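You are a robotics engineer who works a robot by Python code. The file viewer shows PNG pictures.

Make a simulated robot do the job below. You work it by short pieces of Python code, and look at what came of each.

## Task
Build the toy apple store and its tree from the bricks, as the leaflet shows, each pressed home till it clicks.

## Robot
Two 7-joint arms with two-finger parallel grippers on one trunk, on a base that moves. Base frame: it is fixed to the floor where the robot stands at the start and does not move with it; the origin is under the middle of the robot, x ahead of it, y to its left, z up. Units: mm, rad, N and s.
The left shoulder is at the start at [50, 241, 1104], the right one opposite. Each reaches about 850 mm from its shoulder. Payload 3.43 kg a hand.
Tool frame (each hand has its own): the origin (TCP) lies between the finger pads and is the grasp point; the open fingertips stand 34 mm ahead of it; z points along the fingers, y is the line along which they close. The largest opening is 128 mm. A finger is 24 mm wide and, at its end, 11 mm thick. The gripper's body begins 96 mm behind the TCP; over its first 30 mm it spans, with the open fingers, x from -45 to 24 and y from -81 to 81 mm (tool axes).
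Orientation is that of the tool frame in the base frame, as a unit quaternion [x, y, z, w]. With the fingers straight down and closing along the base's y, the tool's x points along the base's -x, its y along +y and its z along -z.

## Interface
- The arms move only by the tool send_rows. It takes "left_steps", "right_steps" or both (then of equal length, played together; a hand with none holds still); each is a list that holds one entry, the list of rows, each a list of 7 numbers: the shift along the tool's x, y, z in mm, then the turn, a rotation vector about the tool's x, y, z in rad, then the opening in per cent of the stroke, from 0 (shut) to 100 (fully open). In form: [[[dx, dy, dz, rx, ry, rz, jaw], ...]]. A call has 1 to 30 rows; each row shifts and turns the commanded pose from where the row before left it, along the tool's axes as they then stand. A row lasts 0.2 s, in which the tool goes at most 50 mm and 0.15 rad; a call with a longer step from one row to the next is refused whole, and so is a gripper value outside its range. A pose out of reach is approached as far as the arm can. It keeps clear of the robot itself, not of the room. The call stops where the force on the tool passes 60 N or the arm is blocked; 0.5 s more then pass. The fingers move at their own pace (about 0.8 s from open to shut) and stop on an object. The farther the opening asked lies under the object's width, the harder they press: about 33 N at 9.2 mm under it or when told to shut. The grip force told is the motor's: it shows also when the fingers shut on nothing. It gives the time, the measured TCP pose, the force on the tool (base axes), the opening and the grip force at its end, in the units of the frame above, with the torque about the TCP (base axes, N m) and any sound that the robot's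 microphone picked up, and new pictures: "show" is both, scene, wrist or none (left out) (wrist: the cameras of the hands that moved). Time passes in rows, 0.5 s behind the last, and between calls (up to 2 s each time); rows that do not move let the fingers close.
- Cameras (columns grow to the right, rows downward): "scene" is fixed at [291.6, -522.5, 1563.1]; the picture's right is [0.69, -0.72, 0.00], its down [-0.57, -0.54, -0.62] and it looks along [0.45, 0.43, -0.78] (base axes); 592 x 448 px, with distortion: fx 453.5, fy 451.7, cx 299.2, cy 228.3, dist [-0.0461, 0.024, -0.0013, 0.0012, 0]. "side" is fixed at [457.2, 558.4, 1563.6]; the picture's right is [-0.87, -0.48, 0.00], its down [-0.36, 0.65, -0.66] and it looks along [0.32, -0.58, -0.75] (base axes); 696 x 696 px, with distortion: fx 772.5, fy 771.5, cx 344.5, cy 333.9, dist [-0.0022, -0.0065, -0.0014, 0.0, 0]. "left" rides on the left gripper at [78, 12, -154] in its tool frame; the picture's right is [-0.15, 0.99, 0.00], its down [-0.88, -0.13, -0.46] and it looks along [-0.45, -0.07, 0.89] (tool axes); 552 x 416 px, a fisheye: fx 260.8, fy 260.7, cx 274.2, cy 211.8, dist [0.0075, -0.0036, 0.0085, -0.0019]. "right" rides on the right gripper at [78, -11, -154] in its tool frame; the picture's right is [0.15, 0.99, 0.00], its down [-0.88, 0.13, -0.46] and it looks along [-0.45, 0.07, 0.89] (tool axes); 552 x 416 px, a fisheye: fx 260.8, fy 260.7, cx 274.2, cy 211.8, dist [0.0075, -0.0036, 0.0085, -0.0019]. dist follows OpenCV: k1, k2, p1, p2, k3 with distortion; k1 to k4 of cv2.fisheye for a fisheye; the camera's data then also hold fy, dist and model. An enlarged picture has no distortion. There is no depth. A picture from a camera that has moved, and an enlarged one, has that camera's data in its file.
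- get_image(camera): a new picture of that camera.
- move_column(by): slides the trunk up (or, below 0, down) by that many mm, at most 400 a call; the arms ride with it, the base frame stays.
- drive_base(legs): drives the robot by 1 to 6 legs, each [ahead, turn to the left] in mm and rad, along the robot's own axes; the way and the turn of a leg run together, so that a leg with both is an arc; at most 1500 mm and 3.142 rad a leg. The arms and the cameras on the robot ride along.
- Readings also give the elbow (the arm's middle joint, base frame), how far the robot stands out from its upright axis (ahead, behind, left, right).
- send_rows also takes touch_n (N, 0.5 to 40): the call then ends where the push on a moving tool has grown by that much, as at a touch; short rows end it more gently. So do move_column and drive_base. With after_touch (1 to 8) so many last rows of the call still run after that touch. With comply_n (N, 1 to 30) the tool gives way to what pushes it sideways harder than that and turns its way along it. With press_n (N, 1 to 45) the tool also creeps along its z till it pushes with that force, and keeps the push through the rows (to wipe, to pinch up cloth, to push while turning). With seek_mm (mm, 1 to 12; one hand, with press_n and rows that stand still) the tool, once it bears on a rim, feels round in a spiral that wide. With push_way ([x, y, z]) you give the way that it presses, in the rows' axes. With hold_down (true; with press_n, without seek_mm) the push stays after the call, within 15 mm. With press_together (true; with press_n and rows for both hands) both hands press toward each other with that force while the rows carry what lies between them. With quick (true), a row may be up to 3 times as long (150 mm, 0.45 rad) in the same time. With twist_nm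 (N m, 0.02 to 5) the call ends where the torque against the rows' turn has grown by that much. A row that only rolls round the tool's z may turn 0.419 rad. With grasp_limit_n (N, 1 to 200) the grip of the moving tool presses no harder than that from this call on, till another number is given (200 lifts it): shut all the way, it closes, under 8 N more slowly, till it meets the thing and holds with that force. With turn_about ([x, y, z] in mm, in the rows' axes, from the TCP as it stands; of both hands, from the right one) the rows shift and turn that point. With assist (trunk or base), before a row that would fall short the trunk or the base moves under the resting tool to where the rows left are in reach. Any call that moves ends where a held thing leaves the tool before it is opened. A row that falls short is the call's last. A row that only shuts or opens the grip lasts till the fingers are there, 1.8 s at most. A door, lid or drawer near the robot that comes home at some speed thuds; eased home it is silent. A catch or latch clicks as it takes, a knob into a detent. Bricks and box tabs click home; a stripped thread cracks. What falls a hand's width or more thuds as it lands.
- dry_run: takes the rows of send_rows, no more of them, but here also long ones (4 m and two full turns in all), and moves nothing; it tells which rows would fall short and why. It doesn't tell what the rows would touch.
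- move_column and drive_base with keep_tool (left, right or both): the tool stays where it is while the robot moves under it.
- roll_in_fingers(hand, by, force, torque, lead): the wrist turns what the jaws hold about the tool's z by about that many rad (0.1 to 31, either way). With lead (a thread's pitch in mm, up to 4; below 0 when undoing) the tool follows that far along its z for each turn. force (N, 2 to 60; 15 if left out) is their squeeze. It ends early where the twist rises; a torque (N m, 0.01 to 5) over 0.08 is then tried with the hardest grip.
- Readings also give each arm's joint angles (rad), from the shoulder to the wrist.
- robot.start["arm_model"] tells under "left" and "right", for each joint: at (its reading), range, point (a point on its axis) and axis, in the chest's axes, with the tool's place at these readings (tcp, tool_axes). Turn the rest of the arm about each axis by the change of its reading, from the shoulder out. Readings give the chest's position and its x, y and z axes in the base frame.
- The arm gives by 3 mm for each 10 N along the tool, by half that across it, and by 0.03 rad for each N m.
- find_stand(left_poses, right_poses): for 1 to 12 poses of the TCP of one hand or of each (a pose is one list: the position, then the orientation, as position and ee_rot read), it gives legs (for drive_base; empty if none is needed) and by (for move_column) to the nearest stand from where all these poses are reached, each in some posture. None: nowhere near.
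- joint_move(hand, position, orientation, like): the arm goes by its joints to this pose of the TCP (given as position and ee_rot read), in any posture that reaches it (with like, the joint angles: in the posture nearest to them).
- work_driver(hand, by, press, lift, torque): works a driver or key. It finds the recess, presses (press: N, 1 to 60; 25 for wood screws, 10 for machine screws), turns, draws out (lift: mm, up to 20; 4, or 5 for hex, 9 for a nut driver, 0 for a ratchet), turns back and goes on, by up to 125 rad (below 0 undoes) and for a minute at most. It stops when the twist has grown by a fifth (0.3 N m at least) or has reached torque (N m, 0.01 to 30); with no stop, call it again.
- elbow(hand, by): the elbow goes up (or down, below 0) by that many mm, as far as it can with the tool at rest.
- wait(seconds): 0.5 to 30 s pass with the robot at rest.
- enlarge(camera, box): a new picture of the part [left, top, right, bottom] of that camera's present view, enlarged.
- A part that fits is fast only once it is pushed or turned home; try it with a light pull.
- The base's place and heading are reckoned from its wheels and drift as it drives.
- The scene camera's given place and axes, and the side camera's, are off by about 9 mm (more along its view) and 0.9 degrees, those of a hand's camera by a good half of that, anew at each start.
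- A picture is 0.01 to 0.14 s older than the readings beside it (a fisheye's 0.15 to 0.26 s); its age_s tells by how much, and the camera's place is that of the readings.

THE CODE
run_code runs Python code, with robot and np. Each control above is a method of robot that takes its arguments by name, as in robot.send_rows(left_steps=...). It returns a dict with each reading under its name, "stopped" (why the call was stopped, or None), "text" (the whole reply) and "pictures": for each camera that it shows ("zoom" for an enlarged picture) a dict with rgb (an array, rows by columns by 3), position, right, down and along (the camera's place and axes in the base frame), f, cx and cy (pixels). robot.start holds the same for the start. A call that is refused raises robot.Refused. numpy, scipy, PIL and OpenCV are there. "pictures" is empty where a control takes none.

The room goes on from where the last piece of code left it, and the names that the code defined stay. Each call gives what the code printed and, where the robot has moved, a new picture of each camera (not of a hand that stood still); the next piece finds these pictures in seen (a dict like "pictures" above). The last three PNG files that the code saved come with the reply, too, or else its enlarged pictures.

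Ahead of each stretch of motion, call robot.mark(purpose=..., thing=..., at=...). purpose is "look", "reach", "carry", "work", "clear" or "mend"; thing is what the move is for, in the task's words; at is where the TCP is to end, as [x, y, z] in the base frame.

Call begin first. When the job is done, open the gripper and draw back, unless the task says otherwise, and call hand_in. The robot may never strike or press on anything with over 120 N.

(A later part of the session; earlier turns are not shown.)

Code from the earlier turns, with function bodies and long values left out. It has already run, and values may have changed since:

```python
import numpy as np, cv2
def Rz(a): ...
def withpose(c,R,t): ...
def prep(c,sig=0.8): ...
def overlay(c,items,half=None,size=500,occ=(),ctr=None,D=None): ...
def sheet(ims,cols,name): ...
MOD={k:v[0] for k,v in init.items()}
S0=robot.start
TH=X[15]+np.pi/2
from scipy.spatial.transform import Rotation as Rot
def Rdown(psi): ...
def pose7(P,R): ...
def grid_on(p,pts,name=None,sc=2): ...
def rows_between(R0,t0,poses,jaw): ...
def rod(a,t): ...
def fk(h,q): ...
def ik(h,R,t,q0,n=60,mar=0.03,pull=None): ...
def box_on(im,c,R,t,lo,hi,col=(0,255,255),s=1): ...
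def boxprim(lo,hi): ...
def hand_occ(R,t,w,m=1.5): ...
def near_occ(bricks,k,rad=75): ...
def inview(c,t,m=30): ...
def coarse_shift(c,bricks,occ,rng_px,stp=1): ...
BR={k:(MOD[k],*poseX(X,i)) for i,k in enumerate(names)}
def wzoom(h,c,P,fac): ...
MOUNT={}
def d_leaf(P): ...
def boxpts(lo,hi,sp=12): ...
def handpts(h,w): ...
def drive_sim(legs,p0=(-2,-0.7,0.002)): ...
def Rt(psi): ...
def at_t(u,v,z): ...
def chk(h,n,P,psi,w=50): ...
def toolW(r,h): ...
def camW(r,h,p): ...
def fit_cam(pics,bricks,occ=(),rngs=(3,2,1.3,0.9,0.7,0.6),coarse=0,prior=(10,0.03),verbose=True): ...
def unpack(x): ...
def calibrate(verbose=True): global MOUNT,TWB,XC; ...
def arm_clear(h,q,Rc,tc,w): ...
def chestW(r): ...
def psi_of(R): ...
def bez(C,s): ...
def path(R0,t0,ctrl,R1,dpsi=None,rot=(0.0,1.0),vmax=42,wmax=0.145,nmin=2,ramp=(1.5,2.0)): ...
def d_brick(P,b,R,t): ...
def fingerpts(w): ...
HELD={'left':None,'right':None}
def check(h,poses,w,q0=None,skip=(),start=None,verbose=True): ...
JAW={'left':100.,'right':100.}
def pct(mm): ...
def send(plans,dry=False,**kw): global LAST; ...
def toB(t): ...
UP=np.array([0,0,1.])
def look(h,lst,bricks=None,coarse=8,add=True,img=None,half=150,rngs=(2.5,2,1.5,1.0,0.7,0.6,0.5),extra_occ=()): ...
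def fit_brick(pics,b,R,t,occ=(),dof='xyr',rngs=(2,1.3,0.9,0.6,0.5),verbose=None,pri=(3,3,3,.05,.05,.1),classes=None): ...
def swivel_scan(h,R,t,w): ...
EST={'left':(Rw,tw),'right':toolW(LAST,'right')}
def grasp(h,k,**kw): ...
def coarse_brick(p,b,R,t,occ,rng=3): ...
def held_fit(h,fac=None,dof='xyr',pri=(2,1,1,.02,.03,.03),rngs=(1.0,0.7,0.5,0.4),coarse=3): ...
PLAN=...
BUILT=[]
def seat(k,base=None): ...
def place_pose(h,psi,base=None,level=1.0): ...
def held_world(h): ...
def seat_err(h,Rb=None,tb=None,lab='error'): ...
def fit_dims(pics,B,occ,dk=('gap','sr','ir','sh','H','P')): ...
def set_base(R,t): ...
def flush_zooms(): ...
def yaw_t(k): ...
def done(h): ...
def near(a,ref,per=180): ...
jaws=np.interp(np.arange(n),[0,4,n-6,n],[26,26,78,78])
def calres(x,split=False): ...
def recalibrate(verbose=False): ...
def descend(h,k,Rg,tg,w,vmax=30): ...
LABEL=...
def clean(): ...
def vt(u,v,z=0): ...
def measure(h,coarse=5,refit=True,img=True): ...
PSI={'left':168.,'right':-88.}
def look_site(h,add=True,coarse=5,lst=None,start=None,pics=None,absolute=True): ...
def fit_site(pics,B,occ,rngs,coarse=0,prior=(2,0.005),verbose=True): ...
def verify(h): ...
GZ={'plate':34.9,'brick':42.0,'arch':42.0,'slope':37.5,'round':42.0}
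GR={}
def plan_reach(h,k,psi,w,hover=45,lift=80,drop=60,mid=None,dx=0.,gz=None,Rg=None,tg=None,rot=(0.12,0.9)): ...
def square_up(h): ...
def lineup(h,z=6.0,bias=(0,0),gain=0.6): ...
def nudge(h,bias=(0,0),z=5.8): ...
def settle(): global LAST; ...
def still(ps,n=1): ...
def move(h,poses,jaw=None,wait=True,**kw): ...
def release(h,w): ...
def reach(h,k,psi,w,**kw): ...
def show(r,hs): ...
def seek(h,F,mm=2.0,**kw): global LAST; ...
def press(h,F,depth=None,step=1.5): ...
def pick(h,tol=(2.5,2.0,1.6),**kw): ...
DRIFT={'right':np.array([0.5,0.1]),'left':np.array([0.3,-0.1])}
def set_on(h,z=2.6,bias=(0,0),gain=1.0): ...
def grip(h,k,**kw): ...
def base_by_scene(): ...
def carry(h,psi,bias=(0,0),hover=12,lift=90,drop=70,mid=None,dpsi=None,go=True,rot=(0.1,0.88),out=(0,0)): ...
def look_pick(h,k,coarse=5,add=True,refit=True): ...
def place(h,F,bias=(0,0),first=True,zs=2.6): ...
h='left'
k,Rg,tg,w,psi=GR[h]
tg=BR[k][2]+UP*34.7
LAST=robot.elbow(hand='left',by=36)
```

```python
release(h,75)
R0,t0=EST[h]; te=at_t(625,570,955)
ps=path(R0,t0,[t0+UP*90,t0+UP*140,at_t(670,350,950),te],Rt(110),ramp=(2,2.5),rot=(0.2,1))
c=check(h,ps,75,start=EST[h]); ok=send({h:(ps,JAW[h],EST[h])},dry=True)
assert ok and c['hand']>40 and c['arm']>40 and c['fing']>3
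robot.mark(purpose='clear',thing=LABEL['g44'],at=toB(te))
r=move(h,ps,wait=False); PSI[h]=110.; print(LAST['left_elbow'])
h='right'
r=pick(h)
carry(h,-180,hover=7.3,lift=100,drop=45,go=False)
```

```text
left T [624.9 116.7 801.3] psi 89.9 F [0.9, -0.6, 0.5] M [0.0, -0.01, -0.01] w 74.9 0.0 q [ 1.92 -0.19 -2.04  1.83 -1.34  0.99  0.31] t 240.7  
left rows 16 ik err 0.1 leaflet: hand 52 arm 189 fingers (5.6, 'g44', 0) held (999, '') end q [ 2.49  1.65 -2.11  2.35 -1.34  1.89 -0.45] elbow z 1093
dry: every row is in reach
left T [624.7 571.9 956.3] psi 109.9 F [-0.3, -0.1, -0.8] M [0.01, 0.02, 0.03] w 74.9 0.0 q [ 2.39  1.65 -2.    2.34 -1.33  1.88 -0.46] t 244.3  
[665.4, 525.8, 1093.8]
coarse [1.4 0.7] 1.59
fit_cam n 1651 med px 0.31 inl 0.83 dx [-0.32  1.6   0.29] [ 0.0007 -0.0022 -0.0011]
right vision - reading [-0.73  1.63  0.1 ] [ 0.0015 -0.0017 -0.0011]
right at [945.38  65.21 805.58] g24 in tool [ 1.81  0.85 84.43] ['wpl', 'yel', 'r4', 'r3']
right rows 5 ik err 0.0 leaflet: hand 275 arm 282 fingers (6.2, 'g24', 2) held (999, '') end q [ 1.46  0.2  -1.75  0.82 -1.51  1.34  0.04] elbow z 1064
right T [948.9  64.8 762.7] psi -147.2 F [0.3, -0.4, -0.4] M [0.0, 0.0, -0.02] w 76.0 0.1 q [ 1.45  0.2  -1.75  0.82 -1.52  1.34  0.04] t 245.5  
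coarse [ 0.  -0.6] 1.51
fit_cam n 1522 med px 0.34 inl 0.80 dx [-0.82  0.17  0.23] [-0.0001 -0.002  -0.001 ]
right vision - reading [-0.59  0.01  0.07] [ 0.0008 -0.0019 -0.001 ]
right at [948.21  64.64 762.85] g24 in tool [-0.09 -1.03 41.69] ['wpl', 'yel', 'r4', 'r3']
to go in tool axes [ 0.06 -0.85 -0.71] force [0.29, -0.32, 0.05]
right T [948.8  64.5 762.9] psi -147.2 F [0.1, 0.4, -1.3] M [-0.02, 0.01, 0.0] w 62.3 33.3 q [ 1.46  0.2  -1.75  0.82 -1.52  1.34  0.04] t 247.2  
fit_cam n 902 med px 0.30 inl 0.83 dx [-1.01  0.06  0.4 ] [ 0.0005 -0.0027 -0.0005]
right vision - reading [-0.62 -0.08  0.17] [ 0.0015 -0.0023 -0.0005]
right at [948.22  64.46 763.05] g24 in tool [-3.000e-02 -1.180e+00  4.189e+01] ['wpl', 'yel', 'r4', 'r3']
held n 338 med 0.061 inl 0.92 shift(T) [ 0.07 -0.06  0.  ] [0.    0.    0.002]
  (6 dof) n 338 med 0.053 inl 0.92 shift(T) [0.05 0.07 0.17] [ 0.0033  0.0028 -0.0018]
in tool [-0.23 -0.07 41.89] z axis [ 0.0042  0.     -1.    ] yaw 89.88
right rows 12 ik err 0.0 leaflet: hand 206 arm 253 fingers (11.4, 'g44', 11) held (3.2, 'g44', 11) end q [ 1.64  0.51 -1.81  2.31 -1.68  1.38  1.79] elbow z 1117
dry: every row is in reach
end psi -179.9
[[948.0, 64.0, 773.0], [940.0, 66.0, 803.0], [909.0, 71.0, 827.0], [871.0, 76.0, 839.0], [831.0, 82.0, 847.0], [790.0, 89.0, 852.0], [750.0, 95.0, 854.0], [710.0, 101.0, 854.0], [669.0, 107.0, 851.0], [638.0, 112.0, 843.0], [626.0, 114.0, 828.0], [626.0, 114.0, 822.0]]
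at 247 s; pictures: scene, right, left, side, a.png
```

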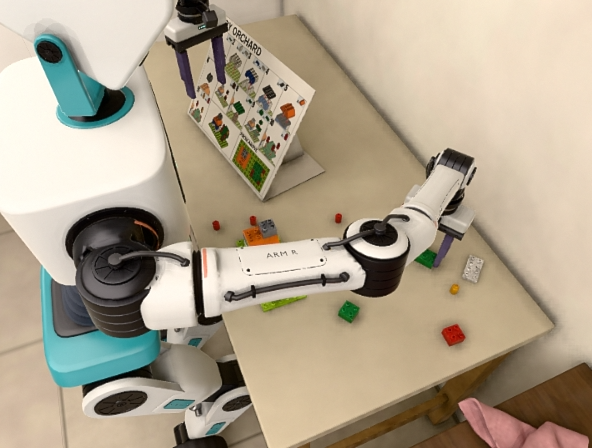

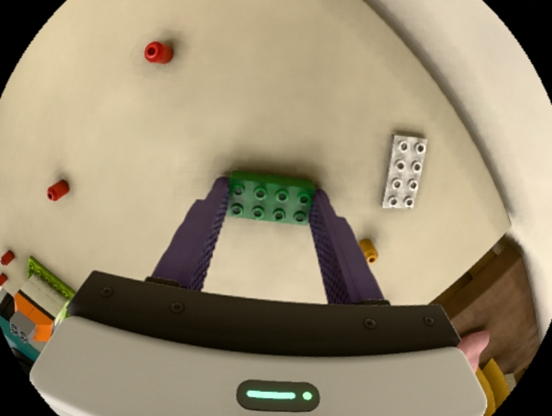

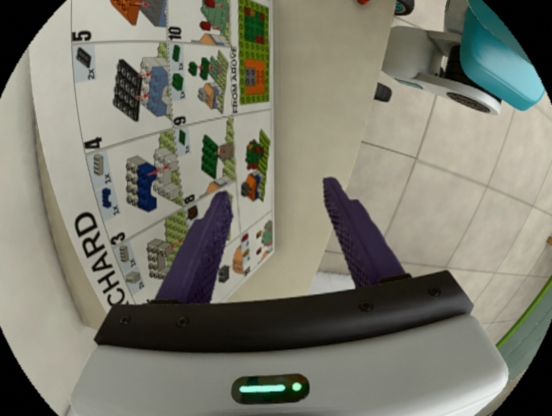

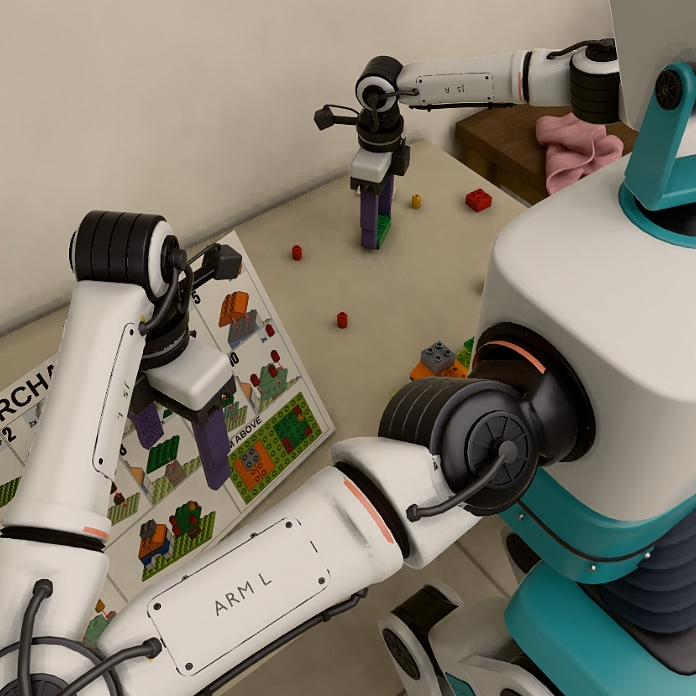

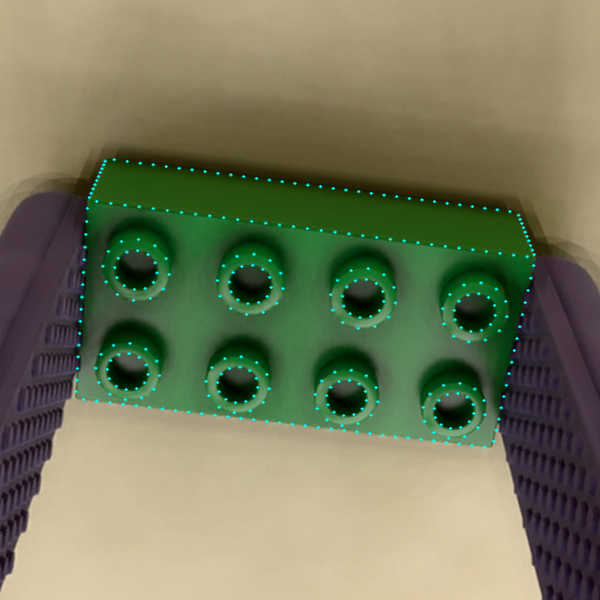

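```python
r=carry(h,-180,hover=7.3,lift=100,drop=45)
print(place(h,28))
```

```text
right rows 12 ik err 0.0 leaflet: hand 206 arm 253 fingers (11.4, 'g44', 11) held (3.2, 'g44', 11) end q [ 1.64  0.51 -1.81  2.31 -1.68  1.38  1.79] elbow z 1117
dry: every row is in reach
end psi -179.9
right T [625.4 113.1 824.2] psi -179.8 F [0.5, 0.2, -0.4] M [-0.04, 0.01, 0.02] w 62.3 32.9 q [ 1.64  0.52 -1.8   2.31 -1.66  1.38  1.77] t 250.0  
site: n 3416 med 0.30 px inl 0.83
build vs loose [('g22', [-1.9, 0.6])]
right at [624.14 111.78 823.77] last step 0.02 vision - reading [-1.16 -1.09 -0.48] [0.0018 0.0016 0.0083]
held n 329 med 0.066 inl 0.95 shift(T) [ 0.07 -0.04  0.  ] [ 0.      0.     -0.0006]
  (6 dof) n 329 med 0.059 inl 0.95 shift(T) [-0.05  0.03 -0.17] [ 0.0069 -0.0034 -0.0026]
in tool [-1.600e-01 -3.000e-02  4.189e+01] z axis [ 0.0042  0.     -1.    ] yaw 89.92
error u,v,z [ 0.15 -2.61  9.53] yaw 0.0102 tilt [ 0.0069 -0.0056]
right T [626.4 115.7 819.7] psi 179.8 F [0.5, 0.3, -0.3] M [0.02, -0.01, -0.01] w 62.3 33.0 q [ 1.63  0.5  -1.81  2.31 -1.68  1.38  1.8 ] t 251.2  
site: n 3363 med 0.30 px inl 0.82
build vs loose [('g22', [0.1, 0.0])]
right at [624.16 114.94 819.73] last step 0.03 vision - reading [-2.12 -0.96 -0.03] [ 0.0015 -0.0011  0.0076]
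error u,v,z [0.39 0.4  5.48] yaw 0.0013 tilt [-0.0006 -0.0023]
right T [624.1 117.4 818.2] psi 179.9 F [-0.5, -0.1, 4.9] M [-0.12, 0.08, 0.01] w 62.3 32.9 q [ 1.62  0.5  -1.81  2.31 -1.69  1.38  1.8 ] t 252.4  
force [-0.2, 0.03, 3.64]
site: n 3353 med 0.30 px inl 0.83
build vs loose [('g22', [-0.1, -0.1])]
right at [623.27 115.36 818.37] last step 0.02 vision - reading [-0.82 -2.11  0.31] [ 0.0025 -0.0012  0.0062]
error u,v,z [-0.36  0.81  4.12] yaw 0.0018 tilt [-0.0015  0.0006]
right T [624.3 114.9 817.7] psi 179.6 F [-0.6, -0.4, 4.9] M [-0.07, 0.02, -0.09] w 62.3 33.3 q [ 1.62  0.51 -1.81  2.31 -1.69  1.38  1.8 ] t 253.7  
force [-0.25, -0.38, 5.39]
site: n 3363 med 0.31 px inl 0.83
build vs loose [('g22', [0.1, 0.1])]
right at [623.69 114.31 817.52] last step 0.03 vision - reading [-0.65 -0.54 -0.03] [ 0.0003 -0.0004  0.0057]
error u,v,z [-0.04 -0.26  3.27] yaw -0.0006 tilt [-0.0018 -0.0015]
right T [626.1 115.7 814.4] psi 179.8 F [-0.9, 0.1, -0.9] M [-0.01, 0.0, -0.04] w 62.3 32.9 q [ 1.61  0.5  -1.82  2.31 -1.7   1.38  1.8 ] t 256.9 stopped in row 11 (right hand): the force on the tool changed by as much as click
HEARD click
site: n 3534 med 0.30 px inl 0.84
build vs loose [('g22', [0.3, -0.3])]
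right at [624.1  114.18 813.39] last step 0.03 vision - reading [-2.04 -1.55 -0.97] [ 0.0001 -0.0012  0.0085]
by the hand: u,v,z [ 0.12 -0.18 -0.86] yaw 0.0022 tilt [-0.003   0.0006]
from the seat, free n 331 med 0.061 inl 0.94 shift(T) [-0.17 -0.16 -0.38] [0.0034 0.0042 0.0002]
height only n 322 med 0.100 inl 0.89 shift(T) [ 0.    0.   -0.03] [0. 0. 0.]
error u,v,z [ 0.12 -0.18 -0.86] yaw 0.0022 tilt [-0.003   0.0006]
('click', -0.86, -0.03)
at 257 s; pictures: scene, right, side, a.png
```

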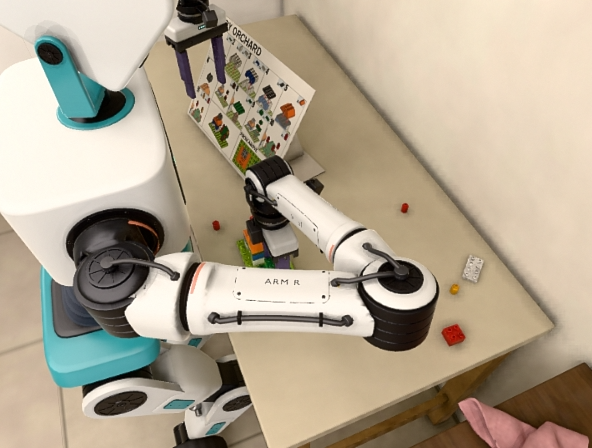

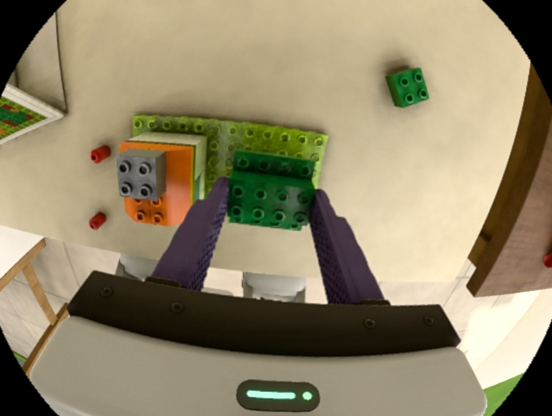

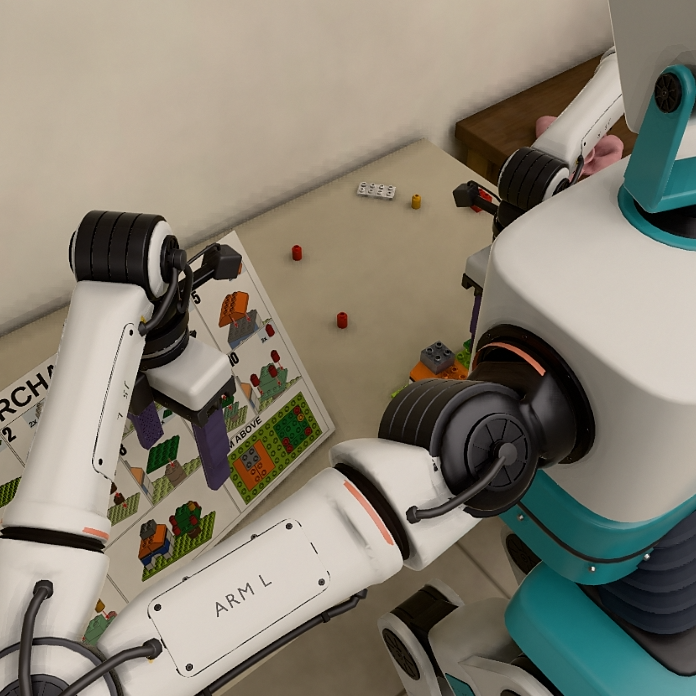

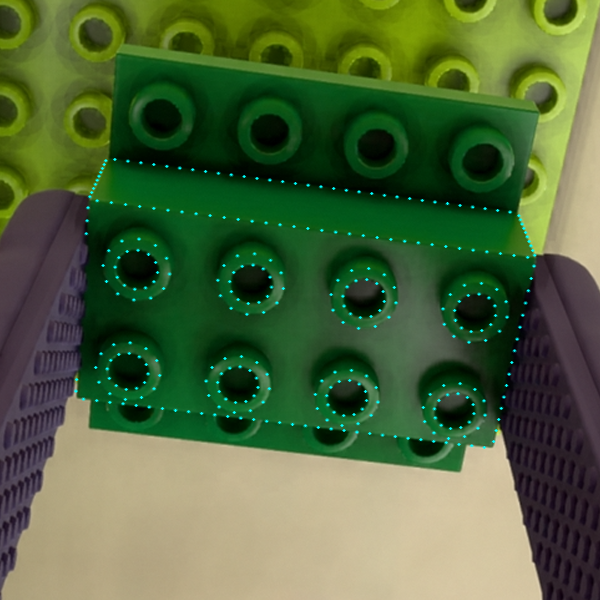

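```python
release(h,72)
for j in ('br1','g44','g24','g22','r1','r2','r3','r4','yel'):
    i_,j_,z_,y_=PLAN[j]; PLAN[j]=(i_,j_,z_-(0.2 if j=='br1' else 0.35),y_)
piv=BR['g24'][2]*[1,1,0]; Q=Rz(-0.0065)
set_base(Q@BR['base'][1],Q@(BR['base'][2]-piv)+piv); EST[h]=(Q@EST[h][0],Q@(EST[h][1]-piv)+piv)
k='g22'; psi=near(yaw_t(k),-148,90)
r=reach(h,k,psi,44,hover=40,lift=50,drop=60)
r=pick(h)
r=carry(h,-180,hover=7.3,lift=110,drop=40)
print(place(h,20))
```

```text
right T [625.9 115.7 814.6] psi 179.8 F [-0.2, -0.4, 0.0] M [-0.04, 0.0, 0.02] w 72.4 0.0 q [ 1.61  0.5  -1.82  2.31 -1.7   1.38  1.8 ] t 257.8  
right rows 9 ik err 0.0 leaflet: hand 203 arm 276 fingers (3.8, 'g24', 0) held (999, '') end q [ 1.62  0.85 -1.84  2.05 -1.65  1.35  0.62] elbow z 1107
dry: every row is in reach
right T [ 7.353e+02 -5.000e-01  8.040e+02] psi -147.9 F [0.3, -0.4, -0.1] M [-0.01, -0.03, 0.02] w 44.6 0.0 q [ 1.62  0.85 -1.83  2.04 -1.64  1.36  0.62] t 259.9  
coarse [0.6 0. ] 1.55
fit_cam n 849 med px 0.28 inl 0.81 dx [ 0.66 -0.07  0.01] [ 0.0021  0.0025 -0.002 ]
right vision - reading [0.06 0.47 0.17] [ 0.0009  0.0031 -0.002 ]
right at [7.3515e+02 2.3000e-01 8.0440e+02] g22 in tool [ 0.77  1.05 83.23] ['red22', 'yel']
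right rows 5 ik err 0.0 leaflet: hand 290 arm 327 fingers (6.2, 'g22', 2) held (999, '') end q [ 1.54  0.83 -1.88  2.01 -1.73  1.28  0.62] elbow z 1088
right T [7.381e+02 1.000e-01 7.641e+02] psi -147.9 F [0.4, -0.1, 0.2] M [-0.05, -0.02, 0.01] w 44.6 0.0 q [ 1.54  0.83 -1.87  2.   -1.73  1.3   0.62] t 261.6  
coarse [ 1.  -1.6] 1.61
fit_cam n 724 med px 0.36 inl 0.77 dx [-1.19  0.39 -0.12] [ 0.0008  0.0021 -0.0017]
right vision - reading [-1.68 -0.02  0.04] [-0.0001  0.0022 -0.0017]
right at [7.3625e+02 1.9000e-01 7.6427e+02] g22 in tool [-0.42  0.42 43.11] ['red22', 'yel']
to go in tool axes [-0.7   0.52  0.71] force [-0.69, 0.0, -0.46]
right T [7.380e+02 1.000e-01 7.643e+02] psi -147.9 F [0.6, 0.0, 0.3] M [-0.01, 0.03, 0.03] w 30.3 33.0 q [ 1.54  0.84 -1.87  2.01 -1.73  1.29  0.62] t 263.0  
fit_cam n 242 med px 0.39 inl 0.68 dx [-0.43 -0.23  2.59] [0.0059 0.0039 0.0042]
right vision - reading [-0.99 -0.06  2.78] [0.0038 0.0059 0.0042]
right at [7.3698e+02 6.0000e-02 7.6712e+02] g22 in tool [-1.19  0.41 45.95] ['red22', 'yel']
kept the pose from before the grip
held n 196 med 0.070 inl 0.94 shift(T) [ 0.11 -0.01  0.  ] [0.     0.     0.0064]
  (6 dof) n 196 med 0.061 inl 0.93 shift(T) [0.11 0.09 0.32] [-0.0043  0.0029 -0.0012]
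in tool [-0.49 -0.05 43.11] z axis [-0.0065  0.     -1.    ] yaw 89.63
right rows 9 ik err 0.0 leaflet: hand 226 arm 280 fingers (12.2, 'g24', 8) held (3.2, 'g24', 8) end q [ 1.68  0.52 -1.76  2.32 -1.59  1.41  1.79] elbow z 1127
dry: every row is in reach
end psi -180.5
right T [626.1 112.3 840. ] psi 179.8 F [0.3, 0.0, 0.5] M [0.03, 0.02, -0.01] w 30.3 32.6 q [ 1.67  0.53 -1.76  2.32 -1.6   1.4   1.78] t 265.3  
site: n 4083 med 0.32 px inl 0.83
right at [625.02 110.75 840.3 ] last step 0.03 vision - reading [-0.92 -1.63  0.45] [0.0023 0.0001 0.0033]
held n 192 med 0.055 inl 0.97 shift(T) [ 0.11 -0.    0.  ] [ 0.      0.     -0.0037]
  (6 dof) n 192 med 0.047 inl 0.97 shift(T) [-0.01  0.    0.02] [ 0.0015  0.0036 -0.0009]
in tool [-0.38 -0.05 43.11] z axis [-0.0065 -0.     -1.    ] yaw 89.84
error u,v,z [ 0.47 -3.29  5.98] yaw 0.0049 tilt [-0.0053 -0.0062]
right T [624.1 116.2 840.4] psi 179.8 F [-0.7, -0.3, -0.5] M [-0.03, 0.0, -0.02] w 30.3 32.7 q [ 1.67  0.52 -1.76  2.32 -1.6   1.4   1.78] t 266.5  
site: n 4070 med 0.32 px inl 0.82
right at [624.4  114.   840.19] last step 0.03 vision - reading [ 0.29 -2.17 -0.17] [ 0.0024 -0.0001  0.0037]
error u,v,z [-0.15 -0.04  5.87] yaw 0.0052 tilt [-0.0055 -0.0063]
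right T [623.4 115.2 837.6] psi 179.8 F [-1.4, -0.8, 5.5] M [-0.07, -0.01, -0.02] w 30.3 33.4 q [ 1.67  0.52 -1.77  2.32 -1.61  1.4   1.79] t 267.8  
force [-0.5, -0.08, 5.35]
site: n 4044 med 0.32 px inl 0.83
right at [623.55 114.31 838.88] last step 0.03 vision - reading [ 0.16 -1.    1.33] [ 0.0019 -0.0003  0.0024]
error u,v,z [-0.88  0.18  4.56] yaw 0.0040 tilt [-0.0082 -0.0042]
right T [624.8 116.3 837.8] psi 179.6 F [0.9, -0.2, 7.5] M [-0.01, -0.11, -0.04] w 30.3 32.7 q [ 1.67  0.52 -1.77  2.32 -1.62  1.4   1.79] t 269.1  
force [1.06, -1.14, 8.23]
site: n 4042 med 0.32 px inl 0.82
right at [624.97 114.08 837.64] last step 0.02 vision - reading [-0.15 -2.52 -0.01] [ 0.0023 -0.0006  0.0048]
error u,v,z [ 0.32 -0.17  3.32] yaw 0.0043 tilt [-0.0029 -0.0014]
right T [625.6 116.  835.2] psi 179.6 F [0.8, -0.2, 2.9] M [-0.03, -0.06, -0.05] w 30.3 33.1 q [ 1.66  0.51 -1.77  2.31 -1.61  1.4   1.78] t 272.0 stopped in row 9 (right hand): the force on the tool changed by as much as  click
HEARD click
site: n 4032 med 0.32 px inl 0.83
right at [625.15 114.08 834.66] last step 0.02 vision - reading [-0.43 -1.96 -0.49] [0.0031 0.0005 0.0044]
by the hand: u,v,z [ 0.36 -0.15  0.34] yaw 0.0040 tilt [ 0.0001 -0.0019]
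from the seat, free n 188 med 0.053 inl 0.96 shift(T) [ 0.2  -0.16  0.04] [0.0048 0.0071 0.0012]
height only n 179 med 0.112 inl 0.83 shift(T) [ 0.    0.   -0.38] [0. 0. 0.]
error u,v,z [ 0.36 -0.15  0.34] yaw 0.0040 tilt [ 0.0001 -0.0019]
('click', 0.34, -0.38)
at 272 s; pictures: scene, right, side, a.png
```

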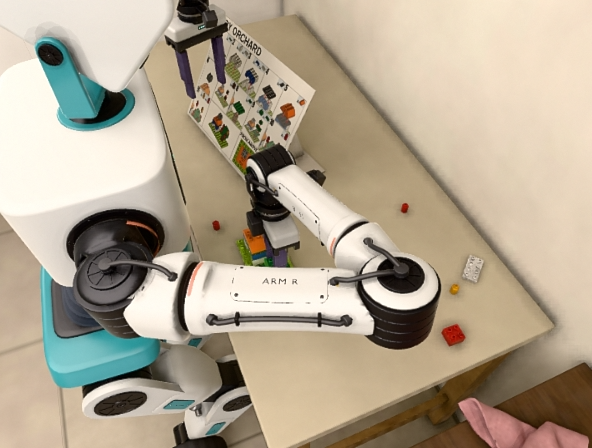

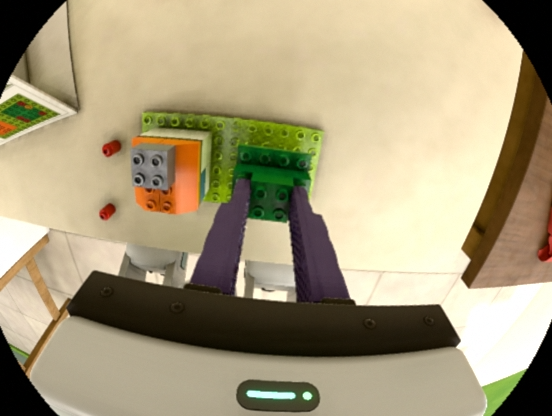

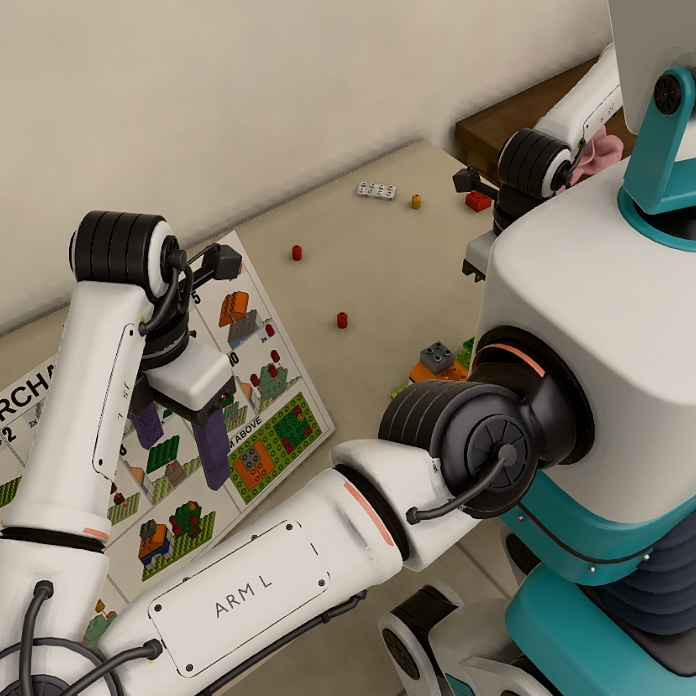

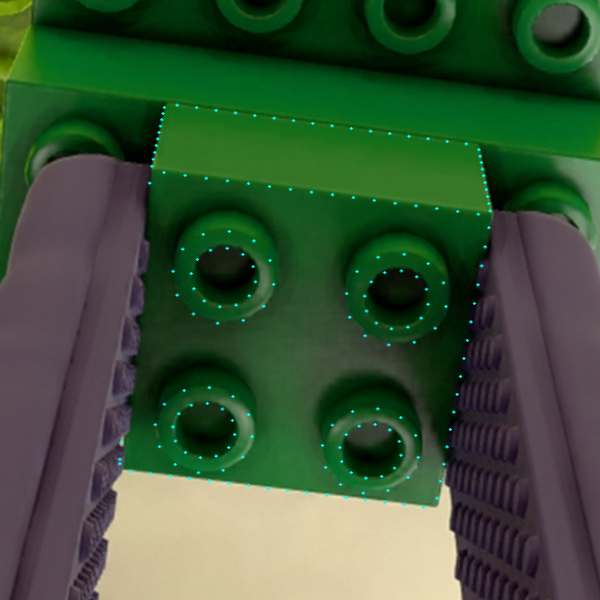

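```python
release(h,41)
DRIFT['right']=np.array([0.2,0.1])
PLAN.update(r1=(10,4,50.85,0),r2=(7,1,50.85,0),r3=(10,1,50.85,0),yel=(10,3,70.05,0),r4=(7,2,70.05,0))
CROWN=np.zeros(3)
def seat(k,base=None):
    i,j,z,yw=PLAN[k]; Rb,tb=base or BR['base'][1:]
    return Rb@Rz(np.radians(yw)),tb+Rb@([(i-5.5)*16,(j-2.5)*16,z]+(CROWN if i>6 and z>40 else 0))
def Ry(a): return Rot.from_rotvec([0,a,0]).as_matrix()
def apple_grasp(k,psi,dx,lean=0.,ht=7.0):
    """dx: where the apple's axis crosses the fingertips' edge; lean: wrist toward the tool's +x (deg)"""
    Rg=Rt(psi)@Ry(-np.radians(lean)); return Rg,BR[k][2]+UP*ht-Rg@[dx,0,35.1]
def place_pose(h,psi,base=None,level=1.0):
    k,Rh,th=HELD[h]; b=MOD[k]; Rs,ts=seat(k,base)
    if b[1]==1 and b[2]==1:
        R=Rs@Rh.T; R=Rz(np.radians((psi+yaw_t('base')+90-psi_of(R)+180)%360-180))@R
    else:
        n=1 if b[0]=='slope' else (4 if b[1]==b[2] else 2)
        R=min([Rs@Rz(2*np.pi*i/n)@Rh.T for i in range(n)],key=lambda R:abs((psi_of(R)-psi+180)%360-180))
    return R,ts-R@th
def fingerpts(w):
    P=[]
    for s in (1,-1):
        ys=sorted([s*w/2,s*(w/2+11)]); P.append(boxpts((-12,ys[0],8),(12,ys[1],35.1),2.5))
        ys=sorted([s*w/2,s*(w/2+18)]); P.append(boxpts((-13,ys[0],-70),(13,ys[1],8),5))
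    return np.vstack(P)
# clearance of the fingers at each apple's seat, with the bricks that stand by then
APP=[('r1',-180,-6.3,8,-180),('r2',-180,6.3,0,-180),('r3',-180,6.3,0,-180),('yel',-110,6.3,0,-90),('r4',5,-6.3,11,-90)]
there=list(BUILT)
for k,pp,dx,ln,psi in APP:
    Rs,ts=seat(k); Rp=Rt(psi)@Ry(-np.radians(ln)); tp=ts+UP*7-Rp@[dx,0,35.1]
    for w in (15.5,23):
        F=fingerpts(w)@Rp.T+tp; print(k,w,sorted((round(float(d_brick(F,MOD[j],*seat(j)).min()),1),j) for j in there)[:4])
    there.append(k)
k='r1'; Rg,tg=apple_grasp(k,-180,-6.3,8)
ps,jaws,c=plan_reach(h,k,-180,28,hover=38,lift=50,drop=70,Rg=Rg,tg=tg,mid=[at_t(610,260,900)])
ps2=ps+[(Rg,tg+UP*20),(Rg,tg)]; send({h:(ps2,jaws+jaws[-2:],EST[h])},dry=True); check(h,ps2[-2:],28,q0=c['q'],start=ps[-1])
print([(Rz(TH).T@p[1]).round(0).tolist() for p in ps2])
```

```text
right T [624.3 116.4 833.9] psi 179.8 F [0.0, 0.0, -0.1] M [0.01, 0.0, 0.02] w 41.2 0.1 q [ 1.66  0.51 -1.77  2.31 -1.62  1.4   1.79] t 272.8  
Traceback (most recent call last):
  File "code81", line 33, in <module>
    F=fingerpts(w)@Rp.T+tp; print(k,w,sorted((round(float(d_brick(F,MOD[j],*seat(j)).min()),1),j) for j in there)[:4])
                                      ~~~~~~^^^^^^^^^^^^^^^^^^^^^^^^^^^^^^^^^^^^^^^^^^^^^^^^^^^^^^^^^^^^^^^^^^^^^
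  File "code81", line 33, in <genexpr>
    F=fingerpts(w)@Rp.T+tp; print(k,w,sorted((round(float(d_brick(F,MOD[j],*seat(j)).min()),1),j) for j in there)[:4])
                                                                            ~~~~^^^
  File "code81", line 8, in seat
    return Rb@Rz(np.radians(yw)),tb+Rb@([(i-5.5)*16,(j-2.5)*16,z]+(CROWN if i>6 and z>40 else 0))
                                        ~~~~~~~~~~~~~~~~~~~~~~~~~^^~~~~~~~~~~~~~~~~~~~~~~~~~~~~~
TypeError: can only concatenate list (not "int") to list
at 273 s; pictures: scene, right, side
```

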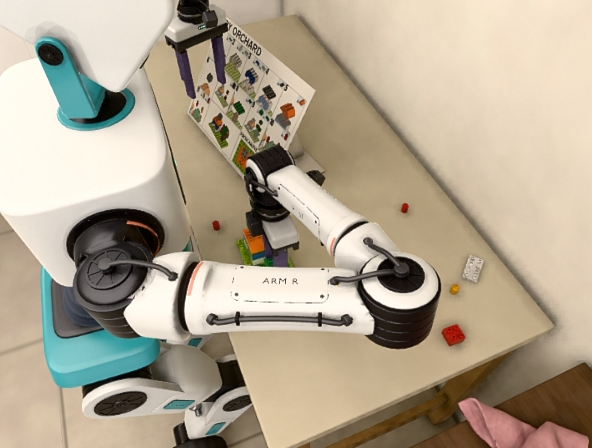

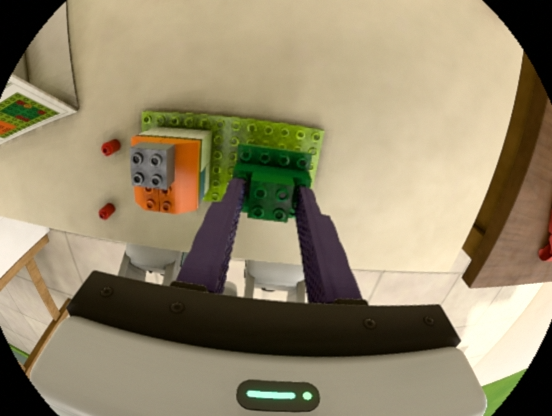

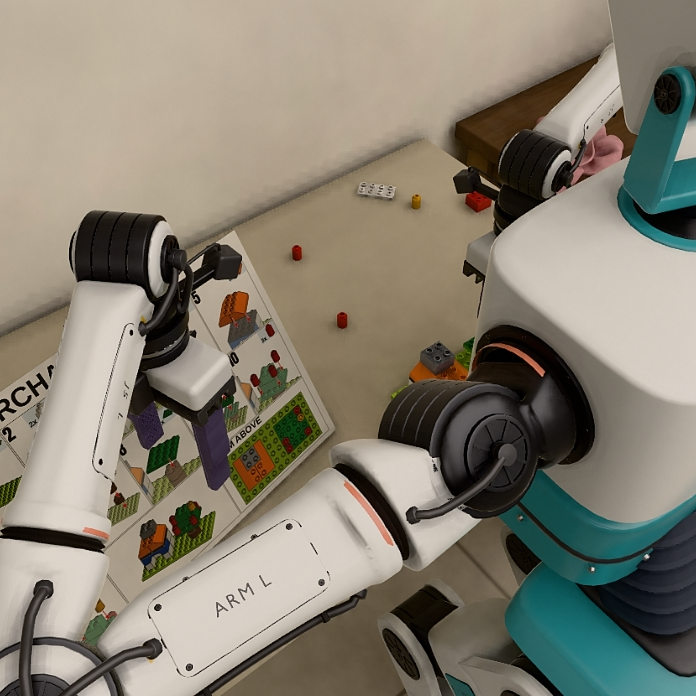

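```python
def seat(k,base=None):
    i,j,z,yw=PLAN[k]; Rb,tb=base or BR['base'][1:]
    return Rb@Rz(np.radians(yw)),tb+Rb@(np.array([(i-5.5)*16,(j-2.5)*16,z])+(CROWN if i>6 and z>40 else 0))
there=list(BUILT)
for k,pp,dx,ln,psi in APP:
    Rs,ts=seat(k); Rp=Rt(psi)@Ry(-np.radians(ln)); tp=ts+UP*7-Rp@[dx,0,35.1]
    for w in (15.5,23):
        F=fingerpts(w)@Rp.T+tp; print(k,w,sorted((round(float(d_brick(F,MOD[j],*seat(j)).min()),1),j) for j in there)[:4])
    there.append(k)
k='r1'; Rg,tg=apple_grasp(k,-180,-6.3,8)
ps,jaws,c=plan_reach(h,k,-180,28,hover=38,lift=50,drop=70,Rg=Rg,tg=tg,mid=[at_t(610,260,900)])
ps2=ps+[(Rg,tg+UP*20),(Rg,tg)]; send({h:(ps2,jaws+jaws[-2:],EST[h])},dry=True); check(h,ps2[-2:],28,q0=c['q'],start=ps[-1])
print([(Rz(TH).T@p[1]).round(0).tolist() for p in ps2])
p=robot.enlarge(camera='left',box=[170,10,290,190])['pictures']['zoom']['rgb']
p2=robot.enlarge(camera='left',box=[225,15,285,110])['pictures']['zoom']['rgb']
clean(); sheet([np.rot90(p,-1).copy(),np.rot90(p2,-1).copy()],2,'a.png')
```

```text
r1 15.5 [(2.4, 'g44'), (2.5, 'g24'), (4.2, 'g22'), (11.4, 'br1')]
r1 23 [(2.4, 'g44'), (2.5, 'g24'), (4.2, 'g22'), (11.4, 'br1')]
r2 15.5 [(1.4, 'g22'), (2.4, 'g24'), (2.9, 'g44'), (10.7, 'br1')]
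r2 23 [(1.4, 'g22'), (2.4, 'g24'), (2.9, 'g44'), (10.7, 'br1')]
r3 15.5 [(1.5, 'g22'), (2.5, 'g24'), (2.9, 'g44'), (10.8, 'br1')]
r3 23 [(1.5, 'g22'), (2.5, 'g24'), (2.9, 'g44'), (10.8, 'br1')]
yel 15.5 [(2.5, 'g22'), (2.9, 'g24'), (2.9, 'r1'), (9.1, 'r3')]
yel 23 [(2.5, 'g22'), (2.9, 'g24'), (2.9, 'r1'), (5.6, 'r3')]
r4 15.5 [(2.2, 'g24'), (2.2, 'r2'), (2.6, 'g22'), (20.8, 'g44')]
r4 23 [(2.2, 'g24'), (2.2, 'r2'), (2.6, 'g22'), (20.8, 'g44')]
right rows 9 ik err 0.0 leaflet: hand 85 arm 168 fingers (3.8, 'g22', 1) held (999, '') end q [ 1.56 -0.21 -1.78  1.78 -1.49  1.32  1.95] elbow z 1093
dry: every row is in reach
right rows 2 ik err 0.0 leaflet: hand 67 arm 150 fingers (6.2, 'r1', 1) held (999, '') end q [ 1.5  -0.22 -1.86  1.74 -1.56  1.27  1.94] elbow z 1073
[[625.0, 114.0, 845.0], [622.0, 132.0, 869.0], [615.0, 171.0, 879.0], [604.0, 212.0, 880.0], [592.0, 251.0, 874.0], [577.0, 287.0, 859.0], [564.0, 312.0, 832.0], [560.0, 318.0, 808.0], [559.0, 318.0, 800.0], [559.0, 318.0, 782.0], [559.0, 318.0, 762.0]]
at 273 s; pictures: scene, side, a.png
```

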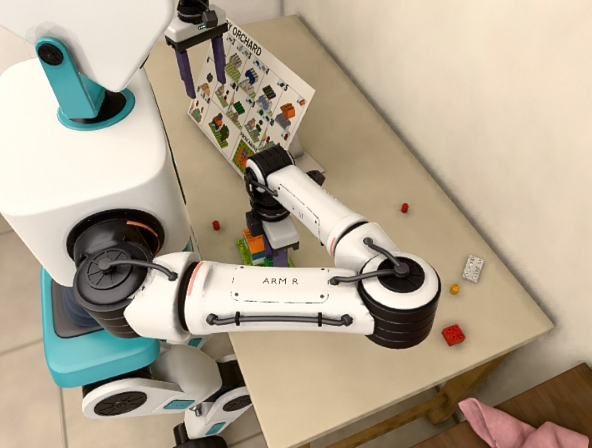

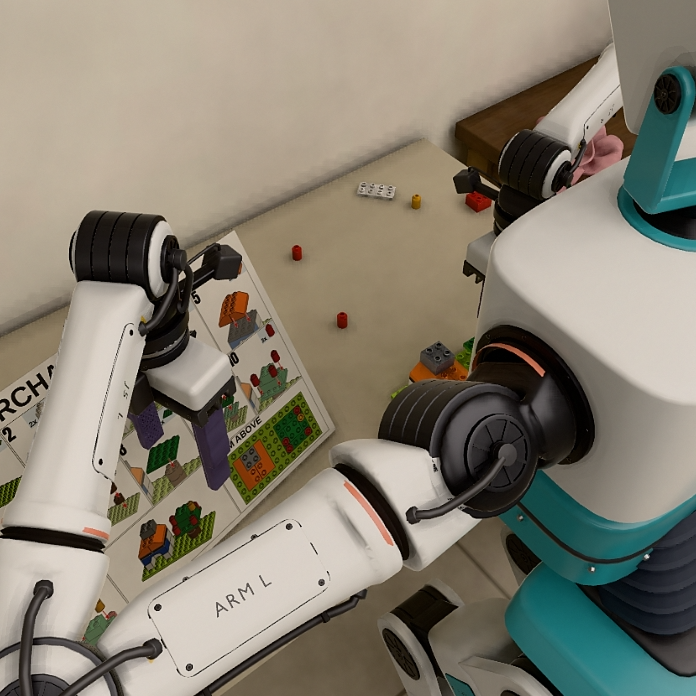

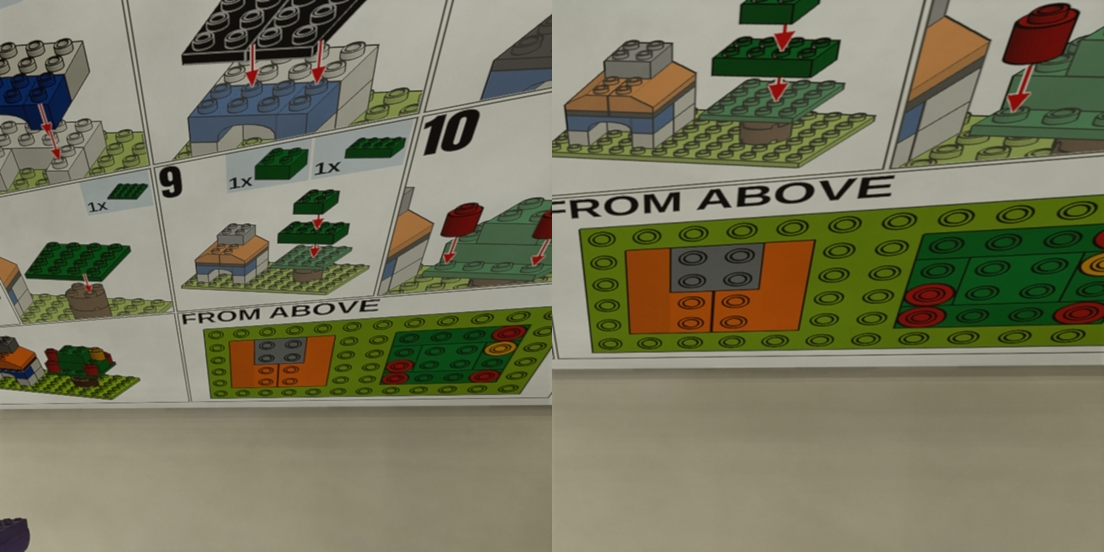

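```python
def plan_reach(h,k,psi,w,hover=45,lift=80,drop=60,mid=None,dx=0.,gz=None,Rg=None,tg=None,rot=(0.2,0.9)):
    Rg=Rt(psi) if Rg is None else Rg
    if tg is None: tg=BR[k][2]+UP*(gz or GZ[MOD[k][0]])-Rg@[dx,0,0]
    R0,t0=EST[h]; te=tg+UP*hover; w0=JAW[h]*1.28
    if abs(w-w0)<4: w=w0
    GR[h]=(k,Rg,tg,w,psi)
    ps=path(R0,t0,[t0+UP*lift*0.5,t0+UP*lift*0.8,t0+UP*lift]+(mid or [])+[te+UP*drop,te],Rg,dpsi=psi-near(psi_of(R0),PSI[h],360),rot=rot,ramp=(3,2.5))
    n=len(ps); jaws=[w0 if i<4 else w for i in range(n)]
    c=check(h,ps,jaws,start=EST[h]); return ps,[pct(j) for j in jaws],c
def look_apple(h,k,by):
    """hand pose from the build or from the loose bricks, then the apple on the table"""
    if by=='build':
        PP,occ=look_site(h,add=False,absolute=False,coarse=5)
    else:
        PP,occ=look_pick(h,k,add=False)
    R,t=EST[h]; Rc,tc=R@MOUNT[h][0],R@MOUNT[h][1]+t; b,Rb,tb=BR[k]
    p=withpose(wzoom(h,withpose(S0['pictures'][h],Rc,tc),tb+UP*12,6),Rc,tc); clean(); prep(p)
    oc=hand_occ(R,t,LAST[h+'_grip_width']+1,0.5)
    tb=coarse_brick(p,b,Rb,tb,oc,4); Rb,tb=fit_brick([p],b,np.eye(3),tb,oc,dof='xy',verbose=k,rngs=(1,0.6,0.4))
    d=tb-BR[k][2]; BR[k]=(b,Rb,tb); print('apple moved in the map by',(Rz(TH).T@d).round(2))
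    return overlay(p,[BR[k]],half=25,size=500,occ=oc)
def pick_apple(h,k,psi,dx,lean,by):
    w=GR[h][3]; im1=look_apple(h,k,by); Rg,tg=apple_grasp(k,psi,dx,lean,7.4)
    robot.mark(purpose='reach',thing=LABEL[k],at=toB(tg))
    R0,t0=EST[h]; descend(h,k,Rg,tg,w,vmax=20)
    for it in range(2):
        im2=look_apple(h,k,by); Rg,tg=apple_grasp(k,psi,dx,lean,7.4); e=Rt(psi).T@(tg-EST[h][1]); print('to go',e.round(2))
        if abs(e[0])<1.2 and abs(e[1])<1.8 and abs(e[2])<1.2: break
        assert it==0 and np.abs(e).max()<4
        move(h,[(EST[h][0],tg)])
    R,t=EST[h]; r=move(h,[(R,t)],0.,wait=False)
    Rb=R@Rot.from_rotvec([0,np.arctan2(-(R.T@UP)[0],-(R.T@UP)[2]),0]).as_matrix()@np.diag([-1.,1,-1])
    th=R.T@(BR[k][2]-t); th[1]=0; HELD[h]=(k,R.T@Rb,th)
    im,p=held_fit(h,dof='xy',coarse=2); sheet([im1,im2,im],3,'a.png'); return r
k='r1'; Rg,tg=apple_grasp(k,-180,-6.3,8)
r=reach(h,k,-180,28,hover=38,lift=60,drop=70,Rg=Rg,tg=tg,mid=[at_t(610,270,900)])
r=pick_apple(h,k,-180,-6.3,8,'build')
```

```text
right rows 10 ik err 0.0 leaflet: hand 85 arm 168 fingers (4.5, 'g22', 0) held (999, '') end q [ 1.56 -0.21 -1.78  1.78 -1.49  1.32  1.95] elbow z 1095
dry: every row is in reach
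right T [562.  320.9 800.5] psi 179.6 F [-0.1, -0.3, 0.3] M [-0.02, 0.01, -0.05] w 28.7 0.1 q [ 1.55 -0.22 -1.77  1.77 -1.5   1.33  1.96] t 275.2  
site: n 4397 med 0.43 px inl 0.72
right at [560.32 317.73 800.37] last step 0.00 vision - reading [-1.59 -3.08 -0.39] [-0.     -0.0006  0.0073]
r1 n 84 med 0.082 inl 0.88 shift(T) [0.   0.01 0.  ] [0. 0. 0.]
apple moved in the map by [-1.22 -2.69  0.  ]
right rows 4 ik err 0.0 leaflet: hand 69 arm 152 fingers (6.2, 'r1', 2) held (999, '') end q [ 1.49 -0.21 -1.86  1.76 -1.57  1.27  1.95] elbow z 1072
right T [559.1 318.3 762.1] psi 179.7 F [1.1, -0.1, 0.2] M [0.02, -0.01, 0.02] w 28.7 0.0 q [ 1.49 -0.22 -1.85  1.74 -1.56  1.27  1.94] t 277.0  
site: n 3756 med 0.40 px inl 0.72
right at [557.29 315.76 761.47] last step 0.02 vision - reading [-1.53 -2.64 -0.6 ] [0.0009 0.0017 0.0047]
r1 n 87 med 0.069 inl 0.94 shift(T) [-0.02 -0.02  0.  ] [0. 0. 0.]
apple moved in the map by [0.14 0.   0.  ]
to go [ 1.04  0.08 -0.97]
right T [558.8 318.4 762.2] psi 179.8 F [-0.6, -0.5, 0.5] M [0.01, 0.0, 0.0] w 14.5 32.6 q [ 1.49 -0.22 -1.85  1.74 -1.56  1.27  1.94] t 278.2  
held n 69 med 0.069 inl 0.91 shift(T) [-0.03 -0.01  0.  ] [0. 0. 0.]
  (6 dof) n 70 med 0.065 inl 0.94 shift(T) [0.2  0.   0.26] [-0.0045 -0.0015  0.1577]
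in tool [-4.09 -0.14 41.32] z axis [-0.1434 -0.     -0.9897] yaw 180.00
at 278 s; pictures: scene, right, side, a.png
```

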